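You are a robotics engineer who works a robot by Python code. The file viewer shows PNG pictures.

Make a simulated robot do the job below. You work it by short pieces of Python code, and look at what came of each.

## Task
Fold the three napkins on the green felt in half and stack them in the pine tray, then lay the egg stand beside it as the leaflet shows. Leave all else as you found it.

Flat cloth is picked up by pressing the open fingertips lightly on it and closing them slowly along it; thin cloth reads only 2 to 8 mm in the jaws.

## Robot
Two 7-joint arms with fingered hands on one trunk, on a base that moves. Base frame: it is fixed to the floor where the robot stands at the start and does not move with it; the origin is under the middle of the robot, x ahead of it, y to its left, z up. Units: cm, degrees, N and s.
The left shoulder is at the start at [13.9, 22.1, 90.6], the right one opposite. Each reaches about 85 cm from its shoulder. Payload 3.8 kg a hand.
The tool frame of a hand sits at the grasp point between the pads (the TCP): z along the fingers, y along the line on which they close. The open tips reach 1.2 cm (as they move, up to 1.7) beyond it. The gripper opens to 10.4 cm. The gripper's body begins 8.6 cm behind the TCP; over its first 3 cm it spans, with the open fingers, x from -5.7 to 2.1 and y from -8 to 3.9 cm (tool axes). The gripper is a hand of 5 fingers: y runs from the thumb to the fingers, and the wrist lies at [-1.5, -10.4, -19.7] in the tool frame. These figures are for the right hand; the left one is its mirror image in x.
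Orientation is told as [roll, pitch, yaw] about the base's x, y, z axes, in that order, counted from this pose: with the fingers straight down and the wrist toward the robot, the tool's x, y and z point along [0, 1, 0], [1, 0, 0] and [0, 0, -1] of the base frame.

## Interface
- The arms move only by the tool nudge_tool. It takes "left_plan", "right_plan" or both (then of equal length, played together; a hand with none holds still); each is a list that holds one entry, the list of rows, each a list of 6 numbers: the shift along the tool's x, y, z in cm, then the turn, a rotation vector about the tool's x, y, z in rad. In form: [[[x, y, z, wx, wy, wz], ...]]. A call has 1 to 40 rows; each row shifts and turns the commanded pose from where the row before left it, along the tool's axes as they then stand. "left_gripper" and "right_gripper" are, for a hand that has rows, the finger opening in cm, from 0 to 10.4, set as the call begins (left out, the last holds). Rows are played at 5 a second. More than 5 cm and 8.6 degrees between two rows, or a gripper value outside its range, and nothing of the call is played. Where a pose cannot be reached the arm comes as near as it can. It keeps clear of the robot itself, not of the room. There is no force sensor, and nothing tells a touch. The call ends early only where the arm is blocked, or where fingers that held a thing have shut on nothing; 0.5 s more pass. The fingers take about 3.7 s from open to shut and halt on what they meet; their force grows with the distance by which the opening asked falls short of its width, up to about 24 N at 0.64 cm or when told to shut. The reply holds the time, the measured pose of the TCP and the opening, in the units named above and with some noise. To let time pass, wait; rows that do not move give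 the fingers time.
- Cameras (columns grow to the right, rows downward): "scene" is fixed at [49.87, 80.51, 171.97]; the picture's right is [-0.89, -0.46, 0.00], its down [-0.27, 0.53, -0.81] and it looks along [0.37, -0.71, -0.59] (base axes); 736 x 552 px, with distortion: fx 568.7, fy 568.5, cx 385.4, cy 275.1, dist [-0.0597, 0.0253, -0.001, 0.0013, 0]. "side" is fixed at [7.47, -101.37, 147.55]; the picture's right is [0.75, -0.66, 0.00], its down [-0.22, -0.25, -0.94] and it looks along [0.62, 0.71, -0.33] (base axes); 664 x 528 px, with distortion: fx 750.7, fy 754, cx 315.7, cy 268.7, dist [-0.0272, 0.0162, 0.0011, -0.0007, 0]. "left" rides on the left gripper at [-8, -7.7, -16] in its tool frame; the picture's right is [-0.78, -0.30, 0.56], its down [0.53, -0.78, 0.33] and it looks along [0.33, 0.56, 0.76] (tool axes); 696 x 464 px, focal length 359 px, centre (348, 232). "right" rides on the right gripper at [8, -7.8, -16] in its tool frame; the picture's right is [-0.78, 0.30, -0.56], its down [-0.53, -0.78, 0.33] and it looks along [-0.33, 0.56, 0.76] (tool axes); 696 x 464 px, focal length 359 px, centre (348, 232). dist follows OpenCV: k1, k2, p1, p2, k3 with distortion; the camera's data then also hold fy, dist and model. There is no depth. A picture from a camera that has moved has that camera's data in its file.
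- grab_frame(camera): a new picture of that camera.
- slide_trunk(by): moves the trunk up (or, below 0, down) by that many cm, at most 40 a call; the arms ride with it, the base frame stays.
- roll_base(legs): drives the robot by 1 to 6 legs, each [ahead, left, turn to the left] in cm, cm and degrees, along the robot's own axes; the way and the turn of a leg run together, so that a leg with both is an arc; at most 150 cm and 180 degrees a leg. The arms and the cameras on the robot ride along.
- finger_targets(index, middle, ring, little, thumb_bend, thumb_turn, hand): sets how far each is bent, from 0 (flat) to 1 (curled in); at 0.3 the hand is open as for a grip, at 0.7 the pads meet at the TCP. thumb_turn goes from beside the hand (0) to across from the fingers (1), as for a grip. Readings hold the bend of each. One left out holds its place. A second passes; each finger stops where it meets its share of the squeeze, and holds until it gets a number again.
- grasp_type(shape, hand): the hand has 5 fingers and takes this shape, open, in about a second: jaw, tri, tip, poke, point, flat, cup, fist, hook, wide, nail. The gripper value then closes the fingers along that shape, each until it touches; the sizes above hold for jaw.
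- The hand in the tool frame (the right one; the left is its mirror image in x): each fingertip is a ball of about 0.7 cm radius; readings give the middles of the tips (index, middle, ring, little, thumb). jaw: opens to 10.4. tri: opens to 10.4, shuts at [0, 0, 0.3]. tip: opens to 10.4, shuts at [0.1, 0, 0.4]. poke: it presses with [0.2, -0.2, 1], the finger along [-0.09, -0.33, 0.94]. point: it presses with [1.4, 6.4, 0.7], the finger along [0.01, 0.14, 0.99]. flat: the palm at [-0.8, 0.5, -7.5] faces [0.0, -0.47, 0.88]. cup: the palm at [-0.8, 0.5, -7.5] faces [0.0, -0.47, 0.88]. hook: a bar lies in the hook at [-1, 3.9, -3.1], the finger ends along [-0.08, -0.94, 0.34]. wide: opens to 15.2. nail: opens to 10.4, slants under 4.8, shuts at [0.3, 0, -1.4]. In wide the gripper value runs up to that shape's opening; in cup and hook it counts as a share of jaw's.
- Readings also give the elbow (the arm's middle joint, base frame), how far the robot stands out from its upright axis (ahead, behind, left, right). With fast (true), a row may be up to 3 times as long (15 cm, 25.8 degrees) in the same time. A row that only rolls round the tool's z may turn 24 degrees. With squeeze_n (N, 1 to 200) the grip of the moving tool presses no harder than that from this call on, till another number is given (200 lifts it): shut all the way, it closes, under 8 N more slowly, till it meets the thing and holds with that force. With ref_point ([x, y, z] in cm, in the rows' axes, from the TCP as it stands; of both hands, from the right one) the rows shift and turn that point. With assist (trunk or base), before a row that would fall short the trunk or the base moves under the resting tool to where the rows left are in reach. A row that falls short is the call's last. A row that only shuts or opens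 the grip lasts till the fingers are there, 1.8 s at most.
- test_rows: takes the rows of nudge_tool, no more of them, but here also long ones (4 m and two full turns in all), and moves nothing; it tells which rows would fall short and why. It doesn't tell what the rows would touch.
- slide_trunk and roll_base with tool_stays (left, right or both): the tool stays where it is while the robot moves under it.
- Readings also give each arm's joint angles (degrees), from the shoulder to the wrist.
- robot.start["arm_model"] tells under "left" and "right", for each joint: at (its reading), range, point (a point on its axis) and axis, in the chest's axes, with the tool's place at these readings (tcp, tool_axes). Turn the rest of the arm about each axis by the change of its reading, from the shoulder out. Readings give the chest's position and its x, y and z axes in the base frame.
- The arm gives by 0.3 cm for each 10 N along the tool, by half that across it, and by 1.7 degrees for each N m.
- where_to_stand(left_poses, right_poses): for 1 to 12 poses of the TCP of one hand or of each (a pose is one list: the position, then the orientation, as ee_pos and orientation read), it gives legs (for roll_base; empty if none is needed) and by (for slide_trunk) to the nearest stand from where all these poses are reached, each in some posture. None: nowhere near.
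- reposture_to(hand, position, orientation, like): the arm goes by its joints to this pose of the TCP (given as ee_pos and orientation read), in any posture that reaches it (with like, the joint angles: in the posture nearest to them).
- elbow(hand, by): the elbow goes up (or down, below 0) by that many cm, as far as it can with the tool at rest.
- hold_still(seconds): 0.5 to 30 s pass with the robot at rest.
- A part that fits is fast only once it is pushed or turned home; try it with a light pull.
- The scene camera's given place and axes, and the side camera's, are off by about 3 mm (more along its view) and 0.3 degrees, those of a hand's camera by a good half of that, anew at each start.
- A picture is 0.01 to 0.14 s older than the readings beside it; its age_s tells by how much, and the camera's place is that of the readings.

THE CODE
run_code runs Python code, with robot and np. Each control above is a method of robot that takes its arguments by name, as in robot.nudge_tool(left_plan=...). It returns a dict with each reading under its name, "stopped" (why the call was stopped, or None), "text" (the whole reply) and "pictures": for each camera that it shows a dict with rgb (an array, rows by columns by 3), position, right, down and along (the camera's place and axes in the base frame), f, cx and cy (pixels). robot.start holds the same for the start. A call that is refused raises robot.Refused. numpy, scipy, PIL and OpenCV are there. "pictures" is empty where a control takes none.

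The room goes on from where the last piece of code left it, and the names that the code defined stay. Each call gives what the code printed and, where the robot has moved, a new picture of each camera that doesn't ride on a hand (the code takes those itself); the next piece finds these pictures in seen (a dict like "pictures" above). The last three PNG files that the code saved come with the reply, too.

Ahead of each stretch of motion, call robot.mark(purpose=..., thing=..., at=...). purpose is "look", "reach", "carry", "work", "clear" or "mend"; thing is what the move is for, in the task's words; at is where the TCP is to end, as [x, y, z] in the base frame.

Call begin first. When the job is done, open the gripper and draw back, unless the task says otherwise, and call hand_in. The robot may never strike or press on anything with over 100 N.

Request:
begin()

```text
The code runs in /workdir/runs/start0.
time_s: 0.0
left_ee_pos: [58.67, 7.08, 96.01]
left_orientation: [-0.1, -0.2, 0.1]
left_width: 10.37
left_shape: jaw
left_bend: [0.3, 0.3, 0.3, 0.3, 0.3, 0.97]
left_fingertips: [[-0.61, 5.74, 0.35], [1.18, 5.91, 0.37], [2.77, 6.0, 0.06], [4.27, 5.65, -1.9], [-0.01, -5.85, 0.19]]
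left_joint angles: [143.9, 34.9, -78.4, 99.7, 82.3, -96.7, 63.6]
left_elbow: [36.48, 36.39, 102.6]
right_ee_pos: [42.33, -29.67, 101.45]
right_orientation: [0.1, -0.5, 0.2]
right_width: 10.37
right_shape: jaw
right_bend: [0.3, 0.3, 0.3, 0.3, 0.3, 0.97]
right_fingertips: [[0.59, 5.81, 0.33], [-1.09, 5.96, 0.42], [-2.84, 5.99, -0.04], [-4.3, 5.69, -1.87], [-0.03, -5.9, 0.21]]
right_joint angles: [58.7, 116.4, 19.4, 119.5, 119.0, -87.1, 34.6]
right_elbow: [9.0, -47.78, 103.88]
trunk travel left (down, up): [-2.7, 42.9]
robot x, y, heading: [-0.02, 0.21, 0.0]
stands out: [66.0, 32.0, 43.0, 56.0]
chest position: [10.35, 0.0, 92.41]
chest axes: [[0.8882, 0.0001, -0.4594], [0.0, 1.0, 0.0001], [0.4594, 0.0, 0.8882]]
at 0 s; pictures: scene, side
```

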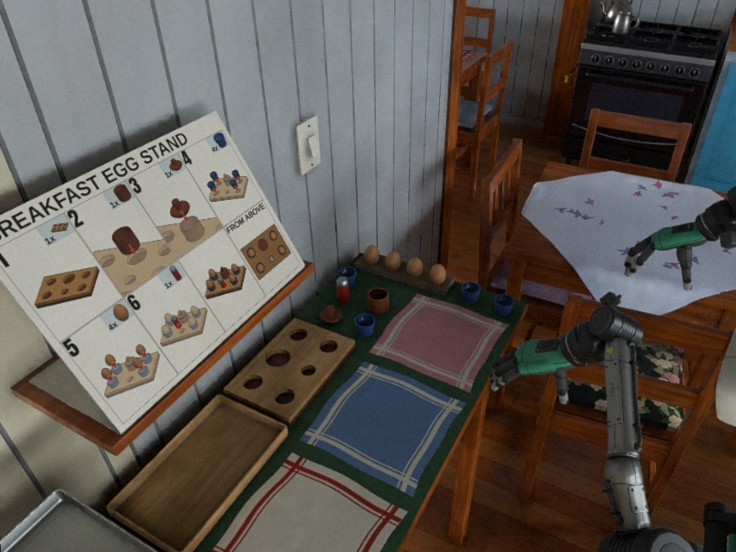

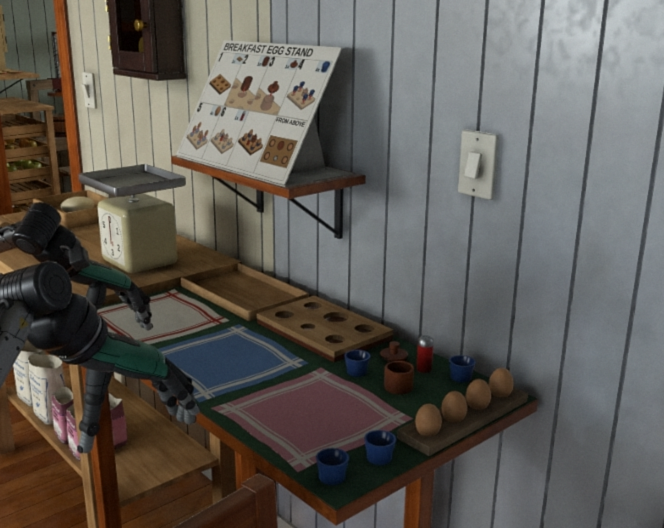

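```python
from PIL import Image
import cv2, json
print(robot.start.keys())
for k,v in robot.start['pictures'].items():
    print(k,{a:(b if a!='rgb' else b.shape) for a,b in v.items()})
print(robot.start['arm_model'])
P={}
for c in ['scene','side','left','right']:
    r=robot.grab_frame(camera=c)
    P[c]=r['pictures'][c]
    Image.fromarray(P[c]['rgb']).save(f'{c}0.png')
def crop(img,box,s,name):
    x0,y0,x1,y1=box
    im=Image.fromarray(img[y0:y1,x0:x1]).resize((int((x1-x0)*s),int((y1-y0)*s)),Image.LANCZOS)
    im.save(name)
crop(P['scene']['rgb'],(0,100,320,440),3.5,'leaf.png')
```

```text
dict_keys(['stopped', 'text', 'time_s', 'left_ee_pos', 'left_orientation', 'left_width', 'left_shape', 'left_bend', 'left_fingertips', 'left_joint angles', 'left_elbow', 'right_ee_pos', 'right_orientation', 'right_width', 'right_shape', 'right_bend', 'right_fingertips', 'right_joint angles', 'right_elbow', 'trunk travel left (down, up)', 'robot x, y, heading', 'stands out', 'chest position', 'chest axes', 'pictures', 'arm_model'])
scene {'position': array([ 49.87,  80.51, 171.97]), 'right': array([-0.8869, -0.4619,  0.    ]), 'down': array([-0.2734,  0.525 , -0.806 ]), 'along': array([ 0.3723, -0.7149, -0.5919]), 'f': 568.7, 'cx': 385.4, 'cy': 275.1, 'fy': 568.5, 'dist': array([-0.0597,  0.0253, -0.001 ,  0.0013,  0.    ]), 'model': 'radial', 'age_s': 0.039, 'rgb': (552, 736, 3)}
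right {'position': array([ 34.39, -21.81, 117.4 ]), 'right': array([ 0.2948, -0.7762,  0.5573]), 'down': array([-0.7721, -0.5371, -0.3397]), 'along': array([ 0.563 , -0.3302, -0.7576]), 'f': 358.6, 'cx': 348.0, 'cy': 232.0, 'age_s': 0.036, 'rgb': (464, 696, 3)}
left {'position': array([ 50.82,  -0.97, 112.05]), 'right': array([-0.2937, -0.7779, -0.5556]), 'down': array([-0.7772,  0.5326, -0.335 ]), 'along': array([ 0.5565,  0.3334, -0.761 ]), 'f': 358.6, 'cx': 348.0, 'cy': 232.0, 'age_s': 0.021, 'rgb': (464, 696, 3)}
side {'position': array([   7.47, -101.37,  147.55]), 'right': array([ 0.7503, -0.6611,  0.    ]), 'down': array([-0.2183, -0.2477, -0.9439]), 'along': array([ 0.624 ,  0.7082, -0.3302]), 'f': 750.7, 'cx': 315.7, 'cy': 268.7, 'fy': 754.0, 'dist': array([-0.0272,  0.0162,  0.0011, -0.0007,  0.    ]), 'model': 'radial', 'age_s': 0.037, 'rgb': (528, 664, 3)}
{'left': {'at': [143.85, 34.91, -78.42, 99.68, 82.28, -96.75, 63.61], 'range': [[-66.0, 170.0], [-23.0, 147.0], [-147.0, 147.0], [2.0, 144.0], [-164.0, 164.0], [-115.0, 115.0], [-172.0, 172.0]], 'point': [[3.96, 15.21, 0.01], [3.96, 22.11, 0.01], [8.19, 27.13, 5.81], [18.57, 36.45, 21.04], [20.96, 28.4, 28.0], [22.84, 8.59, 38.07], [27.81, 8.59, 35.71]], 'axis': [[0.0, -1.0, 0.0], [-0.8077, 0.0, 0.5896], [-0.4835, -0.5723, -0.6624], [0.859, -0.1647, -0.4847], [-0.0846, 0.8882, -0.4517], [-0.3849, -0.4473, -0.8074], [-0.9028, 0.0005, 0.4301]], 'slides': [False, False, False, False, False, False, False], 'tcp': [41.22, 7.07, 25.41], 'tool_axes': [[-0.0009, 1.0, -0.0029], [0.8868, 0.0021, 0.4622], [0.4622, -0.0022, -0.8868]]}, 'right': {'at': [58.72, 116.4, 19.39, 119.47, 118.97, -87.11, 34.63], 'range': [[-66.0, 170.0], [-23.0, 147.0], [-147.0, 147.0], [2.0, 144.0], [-164.0, 164.0], [-115.0, 115.0], [-172.0,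 172.0]], 'point': [[3.96, -15.2, 0.01], [3.96, -22.11, 0.01], [0.63, -29.95, 2.03], [-6.45, -47.82, 9.59], [-2.97, -43.94, 19.17], [5.77, -31.25, 35.29], [10.75, -31.22, 32.96]], 'axis': [[0.0, -1.0, 0.0], [-0.5189, 0.0, -0.8548], [-0.3801, -0.8957, 0.2308], [-0.8945, 0.4195, 0.1547], [0.3919, 0.5692, 0.7228], [0.2451, -0.8218, 0.5143], [0.9054, 0.0043, -0.4246]], 'slides': [False, False, False, False, False, False, False], 'tcp': [24.22, -29.66, 22.74], 'tool_axes': [[-0.0046, 1.0, 0.0002], [0.884, 0.004, 0.4675], [0.4675, 0.0023, -0.884]]}}
at 0 s; pictures: left0.png, right0.png, leaf.png
```

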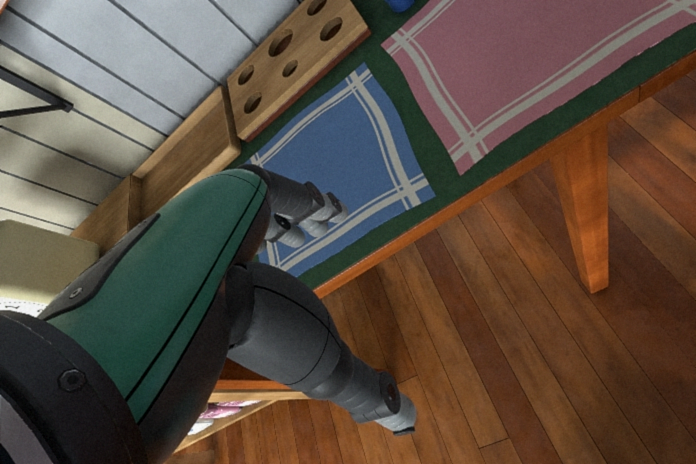

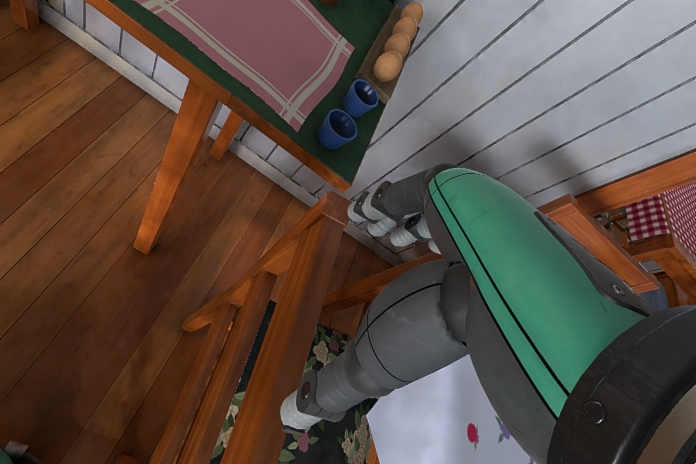

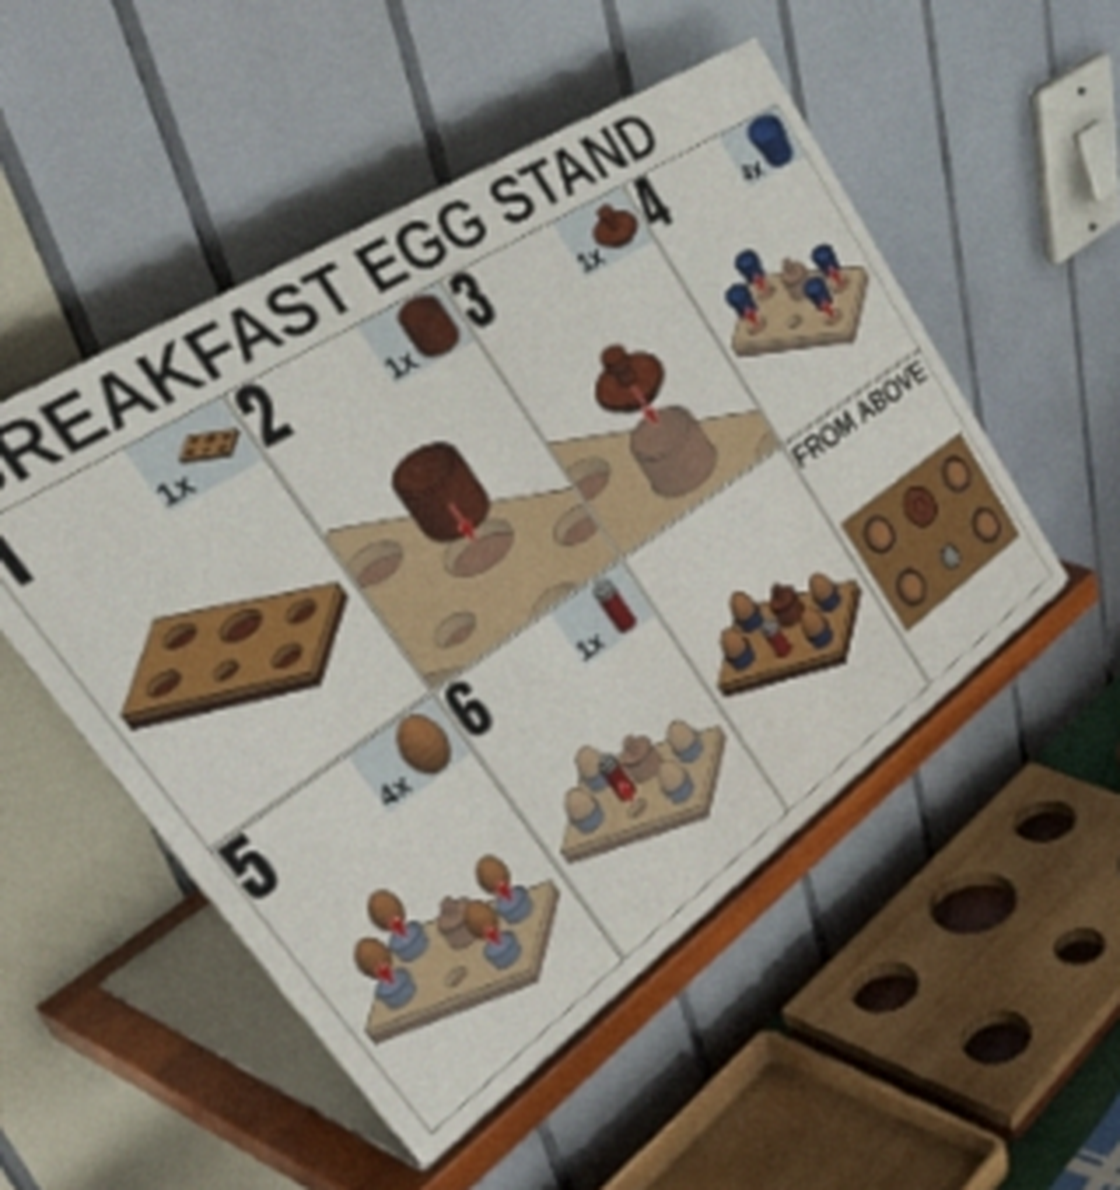

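```python
def avg(cam,n=6):
    ims=[]
    for i in range(n):
        p=robot.grab_frame(camera=cam)['pictures'][cam]
        ims.append(p['rgb'].astype(float))
    p=dict(p); p['rgb']=np.clip(np.mean(ims,0),0,255).astype(np.uint8)
    return p
def KD(p):
    K=np.array([[p['f'],0,p['cx']],[0,p.get('fy',p['f']),p['cy']],[0,0,1.]])
    D=np.array(p.get('dist',np.zeros(5)),float)
    return K,D
def ray(p,u,v):
    K,D=KD(p)
    x,y=cv2.undistortPoints(np.array([[[u,v]]],float),K,D)[0,0]
    d=np.array(p['right'])*x+np.array(p['down'])*y+np.array(p['along'])
    return np.array(p['position'],float),d/np.linalg.norm(d)
def onz(p,u,v,z):
    o,d=ray(p,u,v); return o+d*(z-o[2])/d[2]
def proj(p,X):
    K,D=KD(p)
    X=np.atleast_2d(np.array(X,float))-np.array(p['position'])
    R=np.array([p['right'],p['down'],p['along']])
    Xc=X@R.T
    uv,_=cv2.projectPoints(Xc,np.zeros(3),np.zeros(3),K,D)
    return uv[:,0]
def tri(*obs):
    A=np.zeros((3,3));b=np.zeros(3);rs=[]
    for p,u,v in obs:
        o,d=ray(p,u,v); M=np.eye(3)-np.outer(d,d);A+=M;b+=M@o;rs.append((o,M))
    X=np.linalg.solve(A,b)
    return X,[round(float(np.linalg.norm(M@(X-o))),2) for o,M in rs]
def gcrop(p,box,s,name,gain=1.0,step=20,marks=None):
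    x0,y0,x1,y1=box
    img=np.clip(p['rgb'][y0:y1,x0:x1].astype(float)*gain,0,255).astype(np.uint8)
    im=cv2.resize(img,None,fx=s,fy=s,interpolation=cv2.INTER_CUBIC)
    def m(u,v): return (int(round((u-x0+0.5)*s-0.5)),int(round((v-y0+0.5)*s-0.5)))
    if step:
      for u in range((x0//step+1)*step,x1,step):
        a=m(u,0)[0]; cv2.line(im,(a,0),(a,8),(255,255,0),1); cv2.putText(im,str(u),(a-12,20),0,0.4,(255,255,0),1)
        for v in range((y0//step+1)*step,y1,step):
            cv2.circle(im,m(u,v),1,(255,255,0),-1)
      for v in range((y0//step+1)*step,y1,step):
        a=m(0,v)[1]; cv2.line(im,(0,a),(8,a),(255,255,0),1); cv2.putText(im,str(v),(10,a+4),0,0.4,(255,255,0),1)
    if marks is not None:
        for u,v in marks: 
            if abs(u)<5000 and abs(v)<5000: cv2.circle(im,m(u,v),1,(0,255,255),-1)
    Image.fromarray(im).save(name)
S0=avg('scene');D0=avg('side');L0=avg('left');R0=avg('right')
gcrop(S0,(300,230,540,400),5,'a.png',1.6)
gcrop(D0,(300,310,550,525),5,'b.png',1.6)
gcrop(S0,(90,300,480,552),3,'c.png',1.6)
print(robot.grab_frame(camera='side')['time_s'])
```

```text
Traceback (most recent call last):
  File "code2", line 53, in <module>
    print(robot.grab_frame(camera='side')['time_s'])
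          ~~~~~~~~~~~~~~~~~~~~~~~~~~~~~~~^^^^^^^^^^
KeyError: 'time_s'
at 0 s; pictures: a.png, b.png, c.png
```

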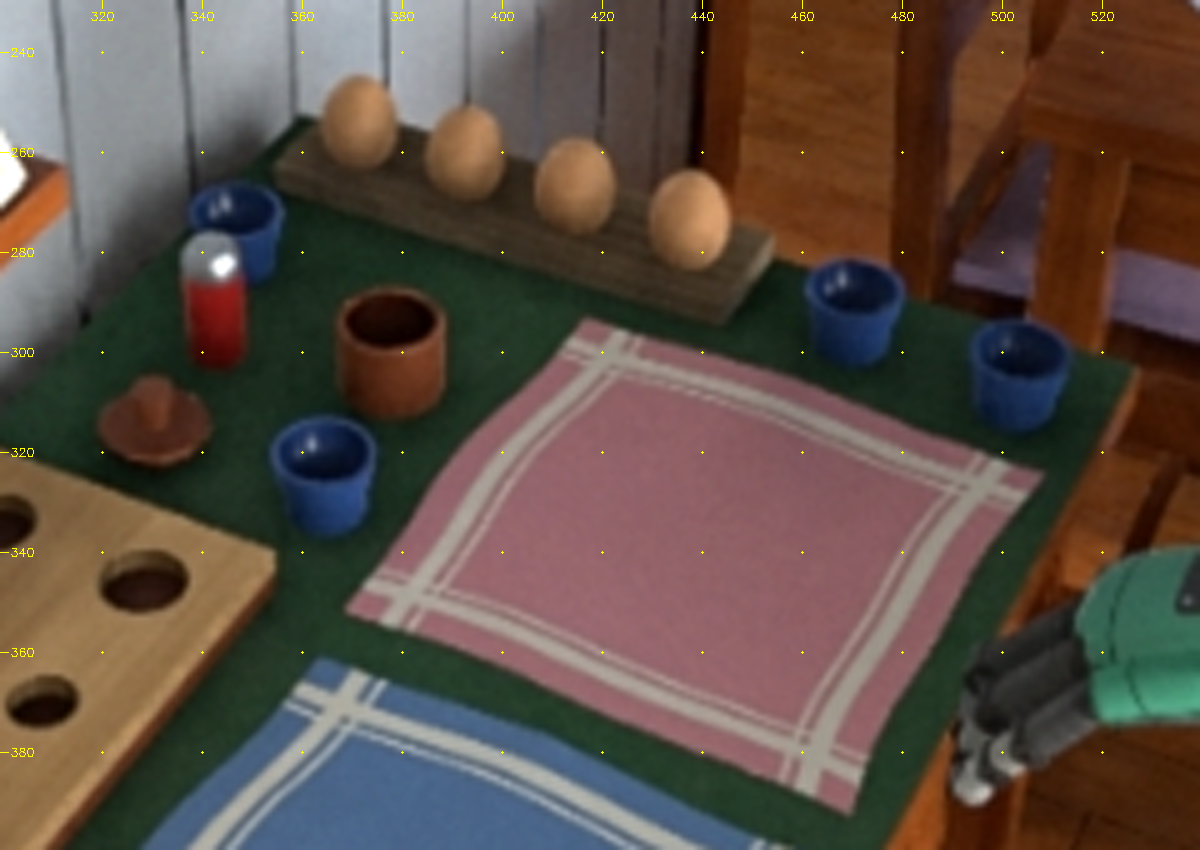

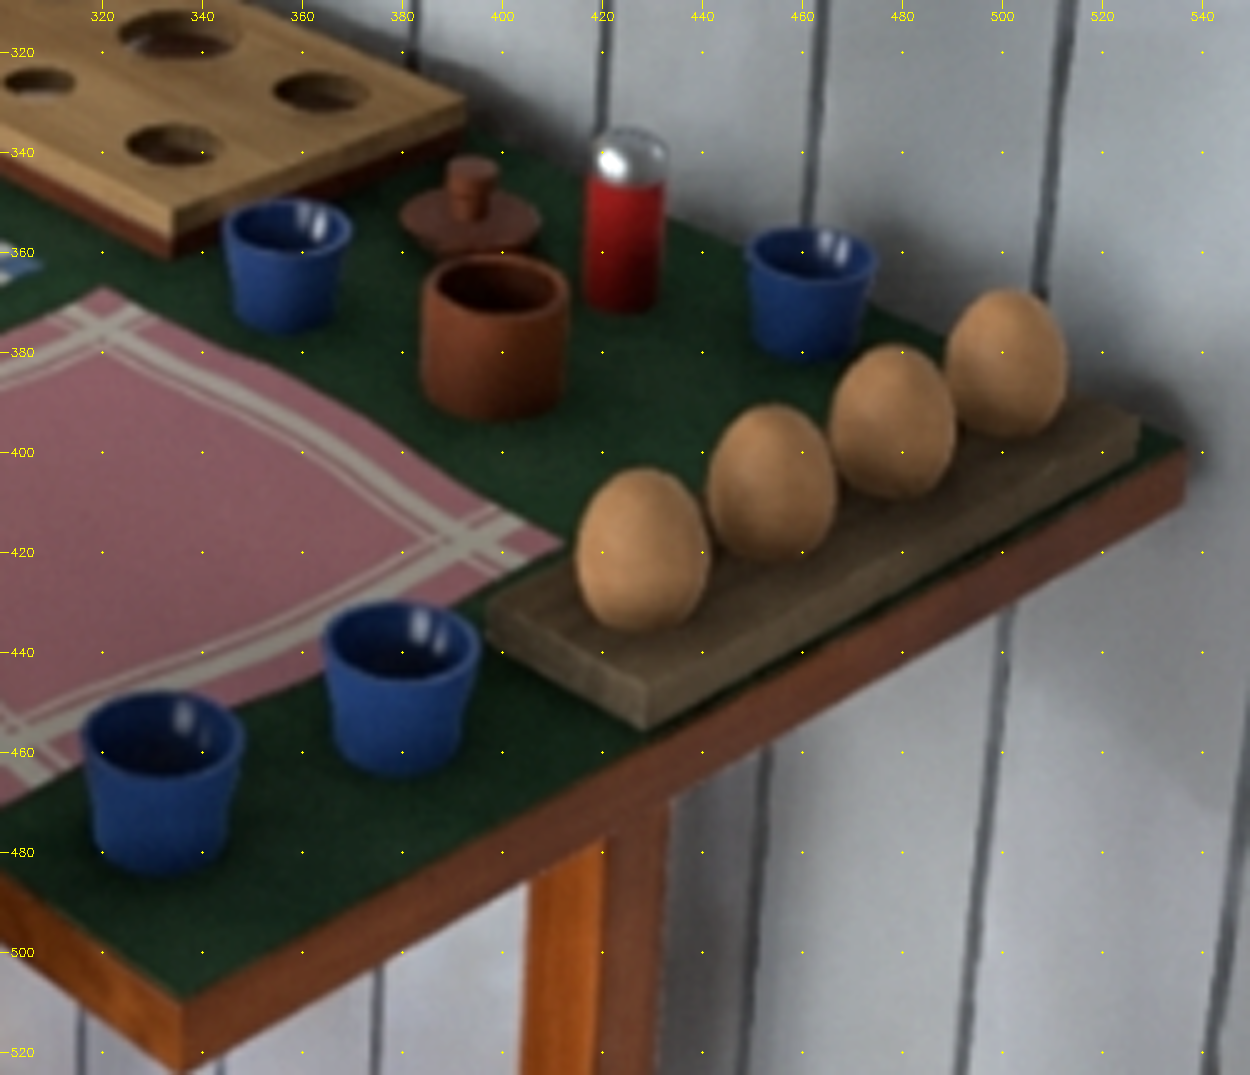

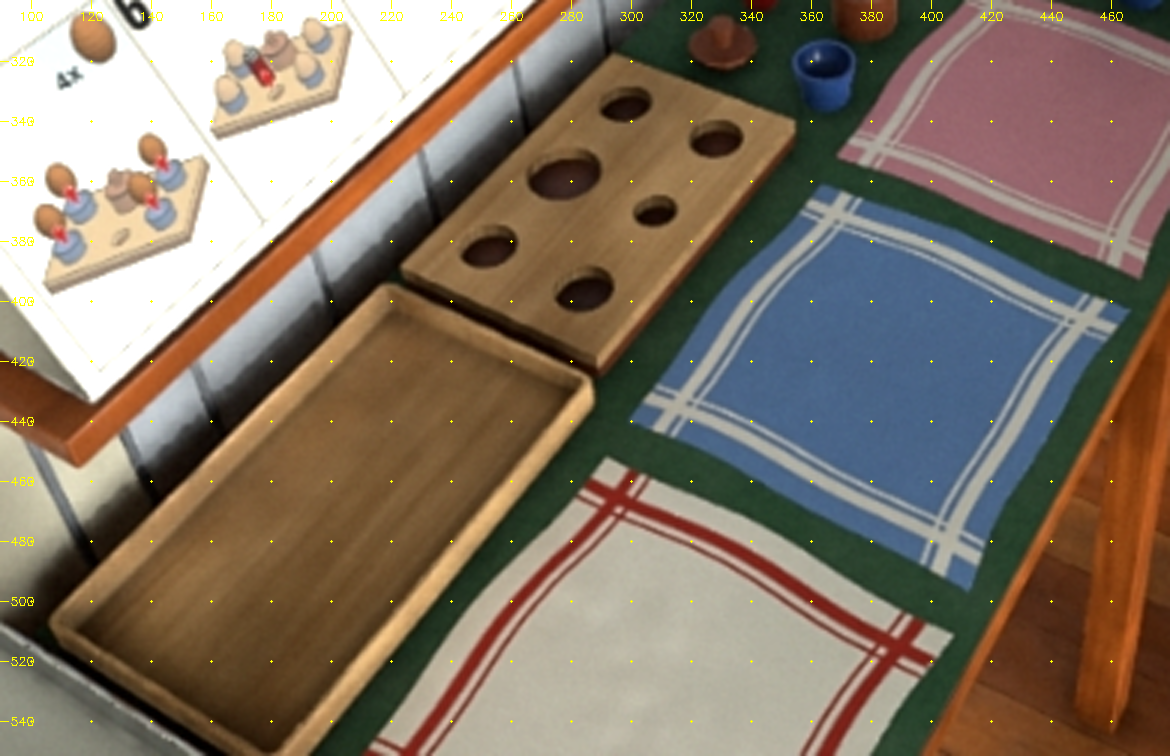

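```python
gcrop(D0,(80,240,420,480),3.7,'a.png',1.6)
def sa(x,y): return (S0,300+(x+.5)/5-.5,230+(y+.5)/5-.5)
def db(x,y): return (D0,300+(x+.5)/5-.5,310+(y+.5)/5-.5)
def sc(x,y): return (S0,90+(x+.5)/3-.5,300+(y+.5)/3-.5)
np.set_printoptions(precision=2,suppress=True)
pairs={'table corner near':(sa(1137,368),db(184,1006)),'table far':(sa(300,117),db(1186,446)),
'pink far right':(sa(586,317),db(565,542)),'pink far left':(sa(345,607),db(104,286)),
'cupA rim':(sa(1020,353),db(163,735)),'cupB rim':(sa(855,290),db(401,641)),'cupC rim':(sa(324,451),db(288,229)),'cupD':(sa(237,211),db(811,257)),
'pot rim':(sa(391,319),db(498,285)),'lid knob top':(sa(154,386),db(473,167)),'shaker top':(sa(211,250),db(629,150)),
'egg1':(sa(690,220),db(643,551)),'egg2':(sa(575,187),db(772,483)),'egg3':(sa(465,153),db(893,422)),'egg4':(sa(359,122),db(1006,364)),
'board c':(sa(276,551),db(174,209)),'board far':(sc(614,54),db(466,98)),
'hole NR':(sc(716,139),db(174,145)),'hole FR':(sc(626,104),db(322,92)),'hole pot':(sc(564,174),db(180,35)),'hole shk':(sc(655,211),db(40,82)),
}
for k,v in pairs.items(): print(k,*tri(*v))
```

```text
table corner near [ 69.4  -36.16  79.94] [0.49, 0.49]
table far [119.11 -36.62  79.74] [0.33, 0.33]
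pink far right [ 96.2  -26.6   80.29] [0.39, 0.39]
pink far left [96.84 -1.71 80.5 ] [0.33, 0.33]
cupA rim [ 74.17 -29.91  83.71] [0.4, 0.4]
cupB rim [ 83.3  -31.    83.69] [0.36, 0.36]
cupC rim [101.16  -7.59  83.73] [0.33, 0.33]
cupD [114.73 -22.42  83.62] [0.35, 0.35]
pot rim [102.7  -17.18  84.43] [0.32, 0.32]
lid knob top [111.01  -8.18  83.54] [0.31, 0.31]
shaker top [111.97 -15.47  86.57] [0.38, 0.38]
egg1 [ 93.1  -32.54  83.77] [0.36, 0.36]
egg2 [ 99.78 -32.52  83.74] [0.33, 0.33]
egg3 [106.39 -32.61  83.74] [0.36, 0.36]
egg4 [112.98 -32.65  83.7 ] [0.34, 0.34]
board c [100.48  -1.69  82.59] [0.21, 0.21]
board far [117.4   -1.77  82.49] [0.2, 0.2]
hole NR [104.76   2.9   82.55] [0.25, 0.25]
hole FR [113.16   2.71  82.5 ] [0.18, 0.18]
hole pot [112.81  11.28  82.54] [0.2, 0.2]
hole shk [104.67  11.36  82.61] [0.21, 0.21]
at 0 s; pictures: a.png
```

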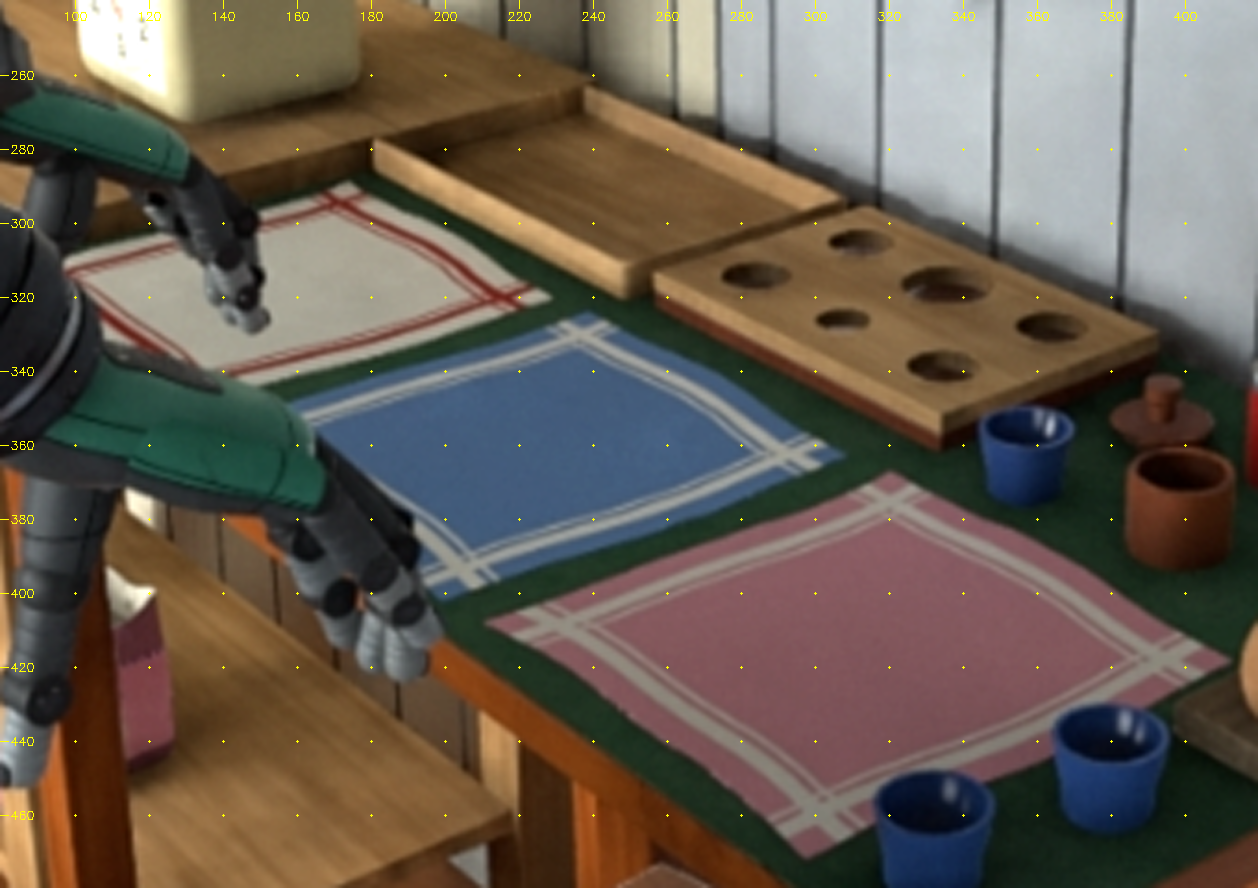

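```python
def ortho(p,z,xr=(64,124),yr=(-42,66),s=10,gain=1.5,grid=True):
    xs=np.arange(xr[1],xr[0],-1/s); ys=np.arange(yr[1],yr[0],-1/s)
    X,Y=np.meshgrid(xs,ys,indexing='ij')
    pts=np.stack([X,Y,np.full_like(X,z)],-1).reshape(-1,3)-np.array(p['position'])
    R=np.array([p['right'],p['down'],p['along']]); c=pts@R.T
    x=c[:,0]/c[:,2];y=c[:,1]/c[:,2];K,D=KD(p);r2=x*x+y*y
    f=1+D[0]*r2+D[1]*r2*r2
    xd=x*f+2*D[2]*x*y+D[3]*(r2+2*x*x); yd=y*f+D[2]*(r2+2*y*y)+2*D[3]*x*y
    u=K[0,0]*xd+K[0,2]; v=K[1,1]*yd+K[1,2]; u[c[:,2]<=0]=-10
    im=cv2.remap(p['rgb'],u.reshape(X.shape).astype(np.float32),v.reshape(X.shape).astype(np.float32),cv2.INTER_CUBIC)
    im=np.clip(im.astype(float)*gain,0,255).astype(np.uint8)
    if grid:
        st=5 if s<20 else 2
        for x in range(int(np.ceil(xr[0]/st)*st),int(xr[1])+1,st):
            a=int(round((xr[1]-x)*s)); cv2.putText(im,str(x),(2,a+4),0,0.4,(255,255,0),1)
            for y in range(int(np.ceil(yr[0]/st)*st),int(yr[1])+1,st):
                b=int(round((yr[1]-y)*s)); cv2.circle(im,(b,a),1,(255,255,0),-1)
        for y in range(int(np.ceil(yr[0]/st)*st),int(yr[1])+1,st):
            b=int(round((yr[1]-y)*s)); cv2.putText(im,str(y),(b-10,12),0,0.4,(255,255,0),1)
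    return im
Image.fromarray(np.vstack([ortho(S0,80.2),ortho(D0,80.2)])).save('a.png')
Image.fromarray(np.vstack([ortho(L0,80.2),ortho(R0,80.2)])).save('b.png')
```

```text
at 0 s; pictures: a.png, b.png
```

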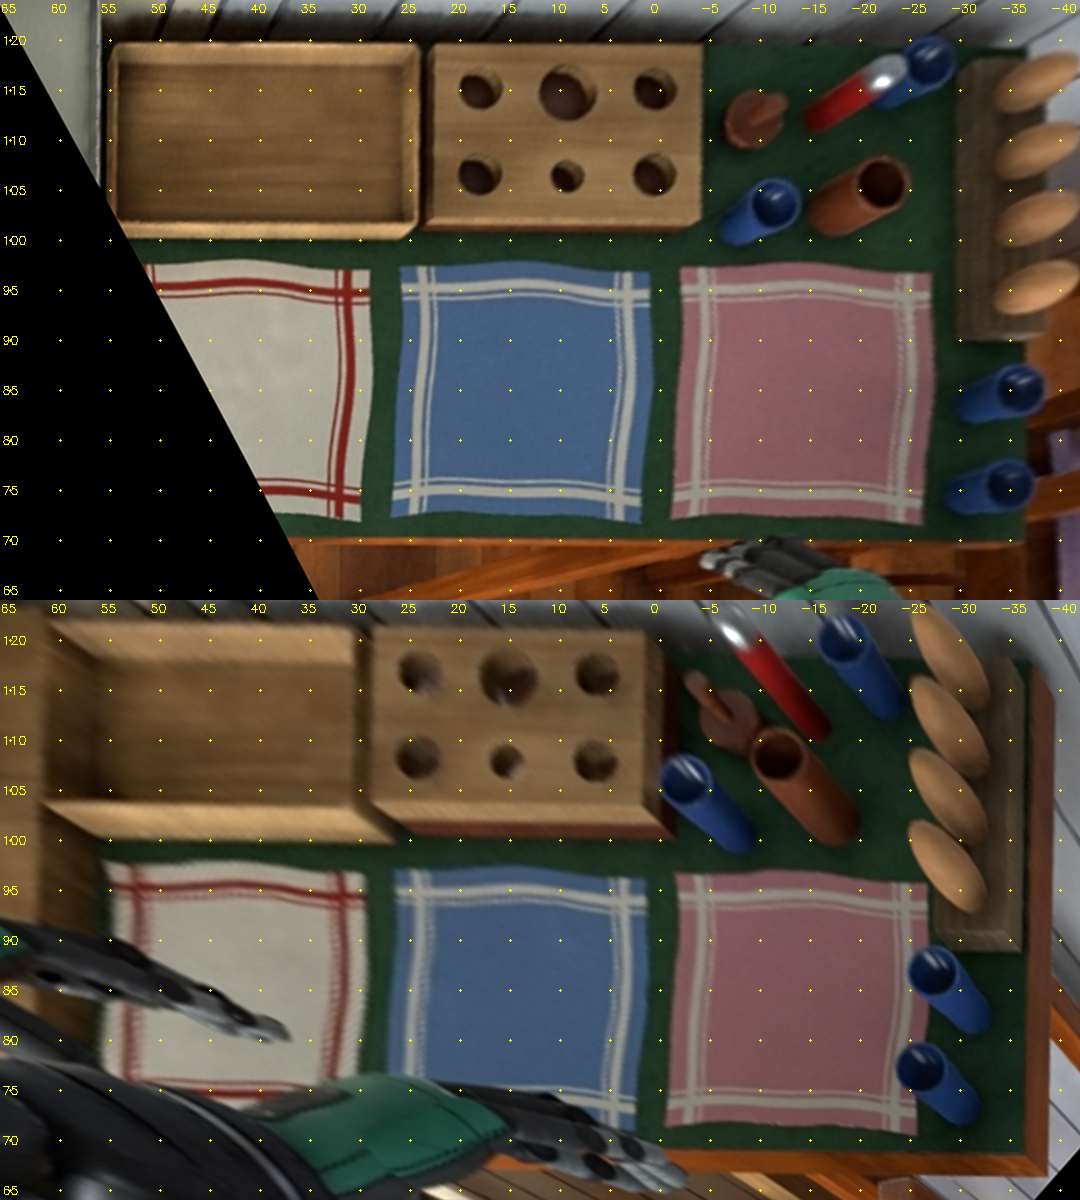

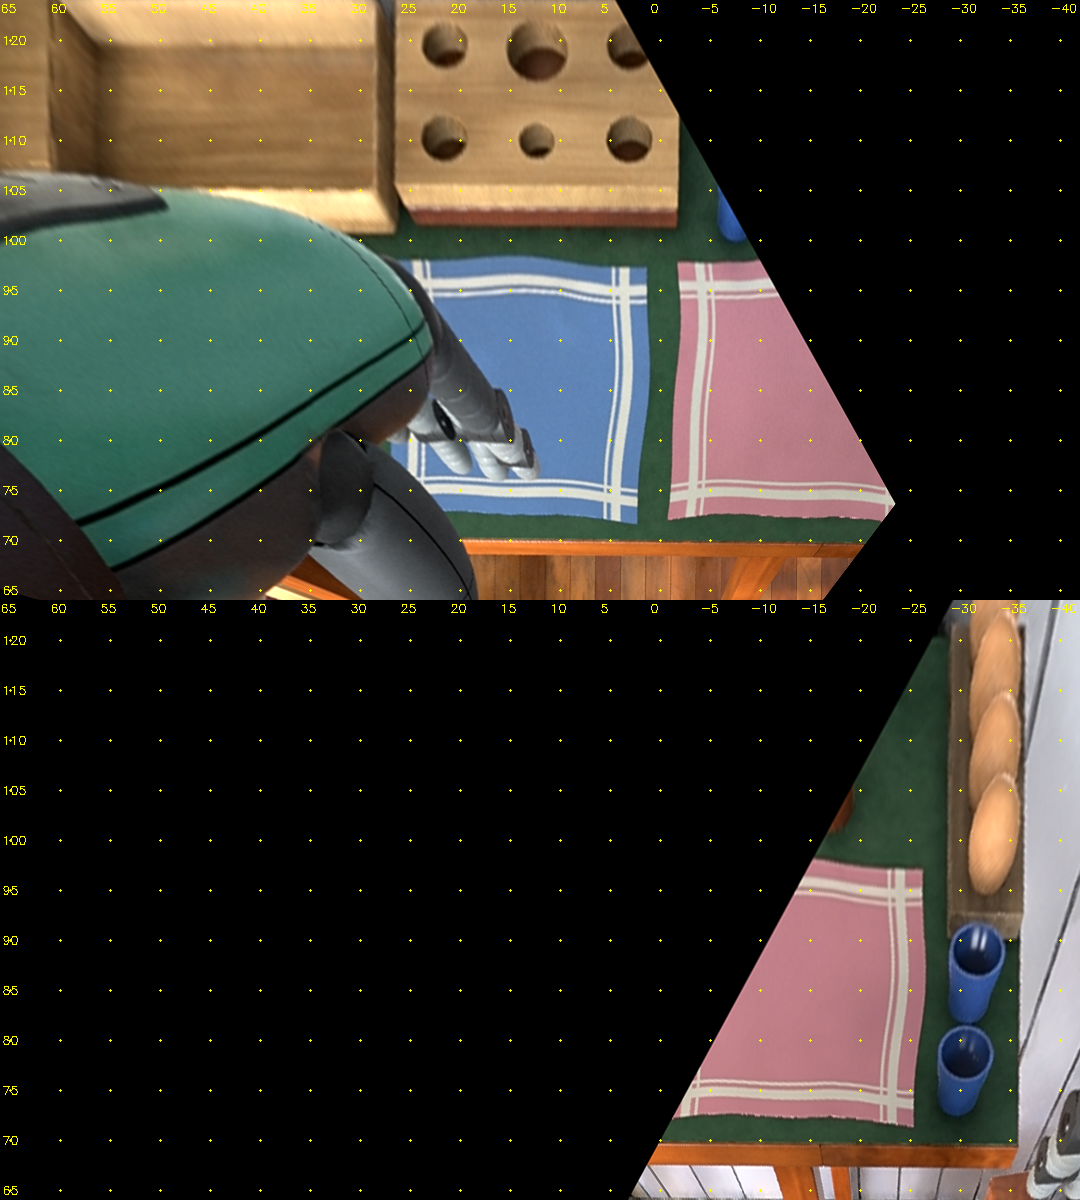

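```python
gcrop(D0,(60,120,380,290),3.8,'a.png',1.4)
gcrop(S0,(0,240,330,552),3.5,'b.png',1.4)
gcrop(S0,(440,120,736,552),2.5,'c.png',1.8)
```

```text
at 0 s; pictures: a.png, b.png, c.png
```

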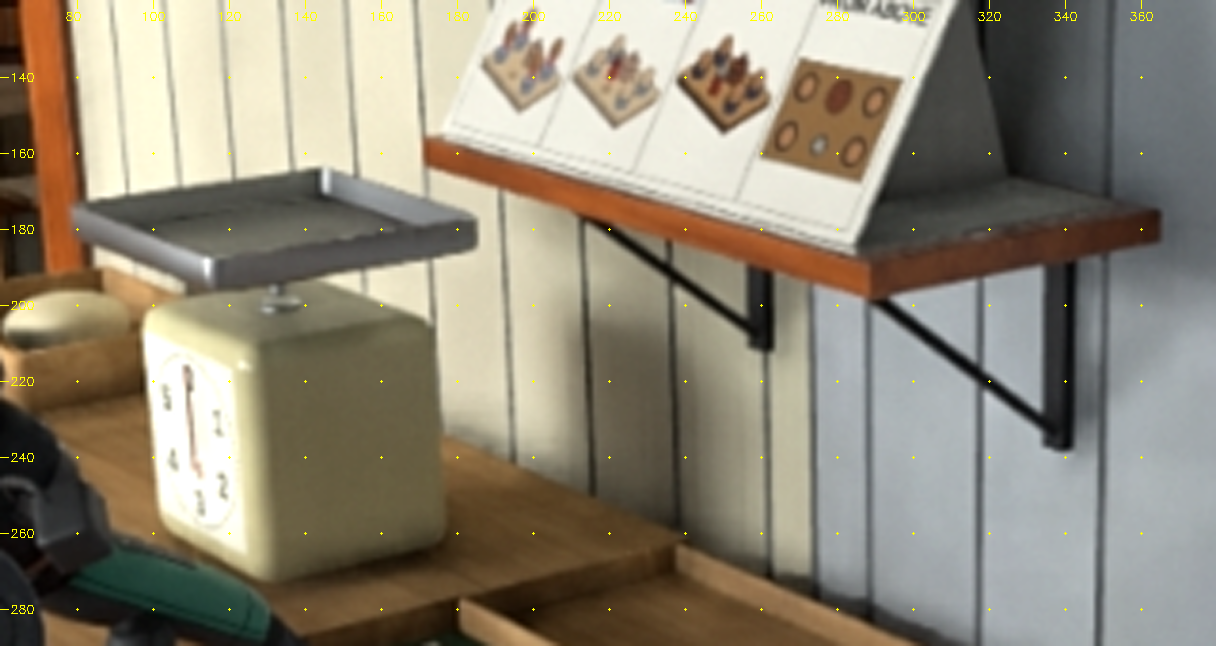

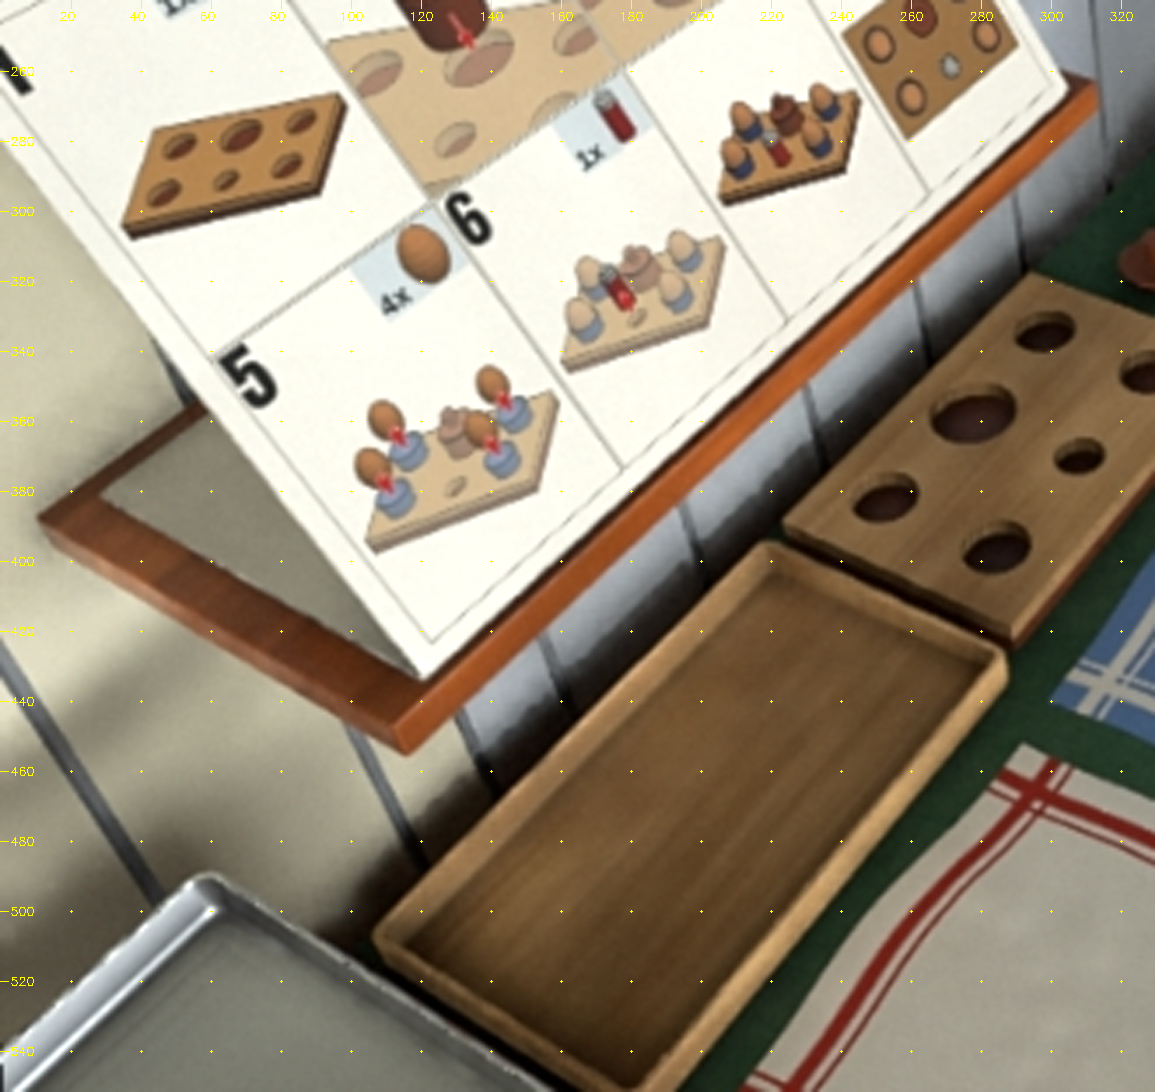

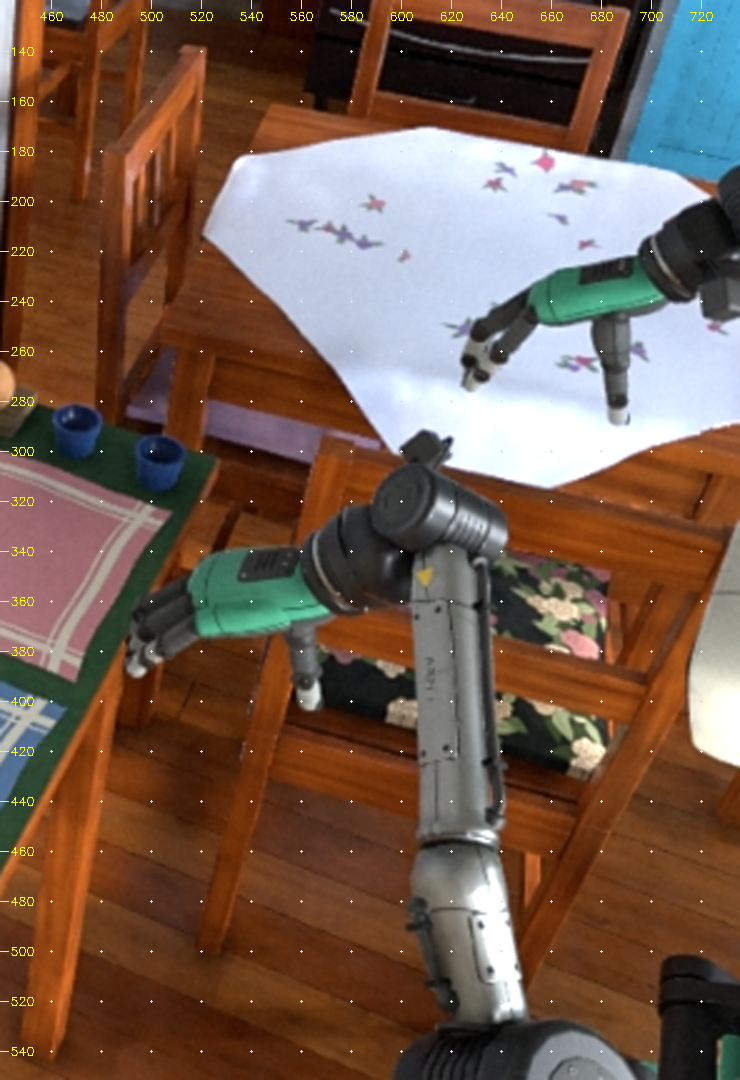

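```python
def mk(p,x0,y0,s): return lambda x,y:(p,x0+(x+.5)/s-.5,y0+(y+.5)/s-.5)
da=mk(D0,60,120,3.8); sb=mk(S0,0,240,3.5); scc=mk(S0,440,120,2.5); dd=mk(D0,80,240,3.7)
print('shelf FR',tri(da(872,263),sb(1093,80)))
print('shelf FL',tri(da(425,139),sb(398,722)))
print('scale pan far right',tri(da(474,215),sb(207,876)))
print('tray near right top',tri(dd(626,264),sb(1003,650)))
print('tray far right top',tri(dd(846,198),sb(765,541)))
print('tray far left top',tri(dd(588,88),sb(374,932)))
print('chair top',tri(scc(325,438),(D0,270,477),(R0,340,195)))
c=tri(scc(325,438),(R0,340,195))[0];print(c, onz(*scc(735,527),c[2]))
print('chair foot',onz(*scc(210,955),0), onz(*scc(40,1060),0), onz(R0,143,252,0), onz(L0,600,292,0), onz(R0,190,332,0))
print('side cart', onz(D0,110,527,15), tri(dd(586,80),sb(340,935)))
print('white corners',[onz(*dd(*q),80.2) for q in [(352,182),(552,298),(65,256)]])
for n in ['a','b']:
    pass
print(robot.where_to_stand(left_poses=[[85,51,81,0,0,0],[112,51,85,0,0,0]],right_poses=[[85,32,81,0,0,0],[112,32,85,0,0,0]]))
print(robot.where_to_stand(left_poses=[[85,-4,81,0,0,0],[112,51,85,0,0,0]],right_poses=[[85,-23,81,0,0,0],[112,32,85,0,0,0]]))
print(robot.where_to_stand(right_poses=[[74,-30,83,0,0,0],[113,-33,84,0,0,0],[113,20,85,0,0,0]]))
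```

```text
shelf FR (array([100.43,  12.14, 113.09]), [0.02, 0.02])
shelf FL (array([100.62,  57.4 , 113.08]), [0.1, 0.1])
scale pan far right (array([107.38,  63.14, 106.23]), [0.12, 0.12])
tray near right top (array([99.92, 26.08, 82.84]), [0.26, 0.26])
tray far right top (array([117.38,  25.91,  82.65]), [0.14, 0.14])
tray far left top (array([117.76,  55.02,  82.52]), [0.04, 0.04])
chair top (array([ 59.71, -32.66,  88.31]), [0.63, 0.39, 0.62])
[ 59.43 -32.04  89.09] [ 24.25 -36.67  89.09]
chair foot [ 58.08 -35.07   0.  ] [ 72.79 -11.08   0.  ] [ 72.06 -12.85   0.  ] [ 71.24 -12.49   0.  ] [ 57.68 -36.56   0.  ]
side cart [76.89 61.62 15.  ] (array([118.61,  56.14,  82.82]), [0.27, 0.27])
white corners [array([97.92, 55.13, 80.2 ]), array([96.6 , 29.67, 80.2 ]), array([77.16, 55.79, 80.2 ])]
{'stopped': None, 'text': 'legs: [[45.0, 15.0, 0.0], [0.0, 0.0, 15.0]]\nby: 0.0', 'legs': [[45.0, 15.0, 0.0], [0.0, 0.0, 15.0]], 'by': 0.0, 'pictures': {}}
{'stopped': None, 'text': 'legs: [[52.5, 22.5, 0.0], [0.0, 0.0, -15.0]]\nby: 10.0', 'legs': [[52.5, 22.5, 0.0], [0.0, 0.0, -15.0]], 'by': 10.0, 'pictures': {}}
{'stopped': None, 'text': 'legs: [[45.0, 15.0, 0.0], [0.0, 0.0, 15.0]]\nby: 0.0', 'legs': [[45.0, 15.0, 0.0], [0.0, 0.0, 15.0]], 'by': 0.0, 'pictures': {}}
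at 0 s; pictures: scene, side
```

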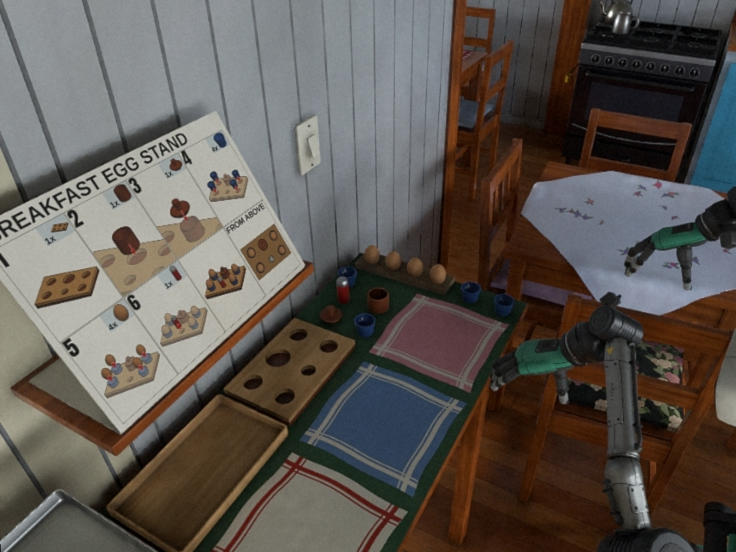

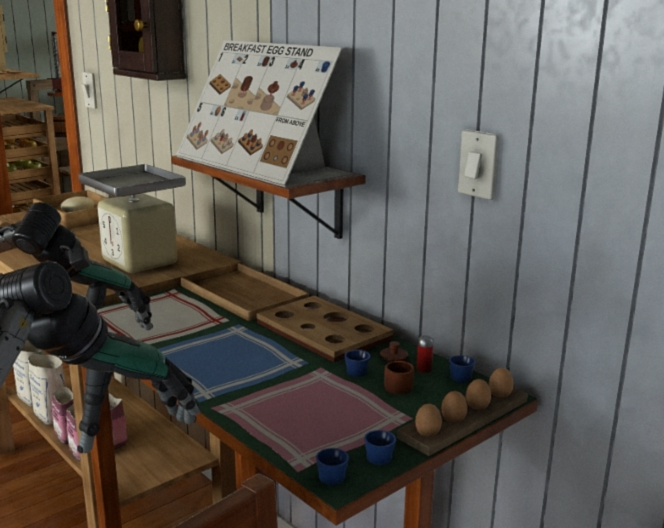

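```python
from scipy.spatial.transform import Rotation as Rot, Slerp
from scipy.interpolate import PchipInterpolator
RB=np.array([[0,1,0],[1,0,0],[0,0,-1.]]).T
def o2R(o): return Rot.from_euler('xyz',o,degrees=True).as_matrix()@RB
def R2o(R): return Rot.from_matrix(R@RB.T).as_euler('xyz',degrees=True)
ST=dict(robot.start)
CMD={h:(np.array(ST[h+'_ee_pos'],float),o2R(ST[h+'_orientation'])) for h in ['left','right']}
def sync(hs=('left','right')):
    for h in hs: CMD[h]=(np.array(ST[h+'_ee_pos'],float),o2R(ST[h+'_orientation']))
def upd(r,show=True):
    for k,v in r.items():
        if k!='pictures': ST[k]=v
    if show: status()
    return r
def status(hs=('left','right')):
    print('t',ST['time_s'],'stopped',ST['stopped'],'base',ST['robot x, y, heading'])
    for h in hs:
        print(' ',h,np.array(ST[h+'_ee_pos']),np.array(ST[h+'_orientation']),'w',ST[h+'_width'],'err',np.array(ST[h+'_ee_pos'])-CMD[h][0],'elbow',np.array(ST[h+'_elbow']))
def torows(start,poses):
    p,R=start; rows=[]
    for q,Q in poses:
        rows.append([float(x) for x in list(R.T@(q-p))+list(Rot.from_matrix(R.T@Q).as_rotvec())]); p,R=q,Q
    return rows
def P6(w): return (np.array(w[:3],float),o2R(w[3:6]))
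def tst(left=None,right=None):
    kw={}
    if left: kw['left_plan']=[torows(CMD['left'],[P6(w) for w in left])]
    if right: kw['right_plan']=[torows(CMD['right'],[P6(w) for w in right])]
    r=robot.test_rows(**kw); print(r['text']); return r
for half,roll in [(9,0),(10,0),(10.5,0),(9.5,6),(9,10)]:
    print('--',half,roll)
    tst(left=[[52,half+5,92,0,0,0],[52,half,82,-roll,0,0]],right=[[52,-half-5,92,0,0,0],[52,-half,82,roll,0,0]])
print(o2R([10,0,0])@np.array([8,-7.8,-16]))
print([onz(R0,25,452,z) for z in (10,20,30,40)])
```

```text
-- 9 0
every row is in reach
left fingertips at the last pose, as now bent (base frame): [[57.8, 8.4, 81.7], [57.9, 10.1, 81.6], [58.0, 11.8, 82.0], [57.7, 13.3, 83.9], [46.1, 9.0, 81.8]]
right fingertips at the last pose, as now bent (base frame): [[57.8, -8.4, 81.8], [57.9, -10.1, 81.7], [57.9, -11.8, 82.1], [57.7, -13.3, 84.0], [46.1, -9.0, 81.8]]
-- 10 0
every row is in reach
left fingertips at the last pose, as now bent (base frame): [[57.8, 9.4, 81.7], [57.9, 11.1, 81.6], [58.0, 12.8, 82.0], [57.7, 14.3, 83.9], [46.1, 10.0, 81.8]]
right fingertips at the last pose, as now bent (base frame): [[57.8, -9.4, 81.8], [57.9, -11.1, 81.7], [57.9, -12.8, 82.1], [57.7, -14.3, 83.9], [46.1, -10.0, 81.8]]
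-- 10.5 0
every row is in reach
left fingertips at the last pose, as now bent (base frame): [[57.8, 9.9, 81.7], [57.9, 11.6, 81.6], [58.0, 13.3, 82.0], [57.7, 14.8, 83.9], [46.1, 10.5, 81.8]]
right fingertips at the last pose, as now bent (base frame): [[57.8, -9.9, 81.8], [57.9, -11.6, 81.7], [57.9, -13.3, 82.0], [57.7, -14.8, 83.9], [46.1, -10.5, 81.8]]
-- 9.5 6
every row is in reach
left fingertips at the last pose, as now bent (base frame): [[57.8, 8.9, 81.8], [57.9, 10.5, 81.5], [58.0, 12.3, 81.7], [57.7, 14.0, 83.5], [46.1, 9.5, 81.8]]
right fingertips at the last pose, as now bent (base frame): [[57.8, -8.8, 81.8], [57.9, -10.5, 81.5], [57.9, -12.3, 81.8], [57.7, -13.9, 83.5], [46.1, -9.5, 81.8]]
-- 9 10
every row is in reach
left fingertips at the last pose, as now bent (base frame): [[57.8, 8.3, 81.9], [57.9, 10.0, 81.5], [58.0, 11.7, 81.6], [57.7, 13.5, 83.2], [46.1, 8.9, 81.9]]
right fingertips at the last pose, as now bent (base frame): [[57.8, -8.3, 81.9], [57.9, -10.0, 81.5], [57.9, -11.7, 81.6], [57.7, -13.5, 83.2], [46.1, -8.9, 81.9]]
[-7.8   5.1  17.15]
[array([ 21.5 , -18.92,  10.  ]), array([ 22.7 , -19.19,  20.  ]), array([ 23.9 , -19.46,  30.  ]), array([ 25.1 , -19.73,  40.  ])]
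at 0 s; pictures: scene, side
```

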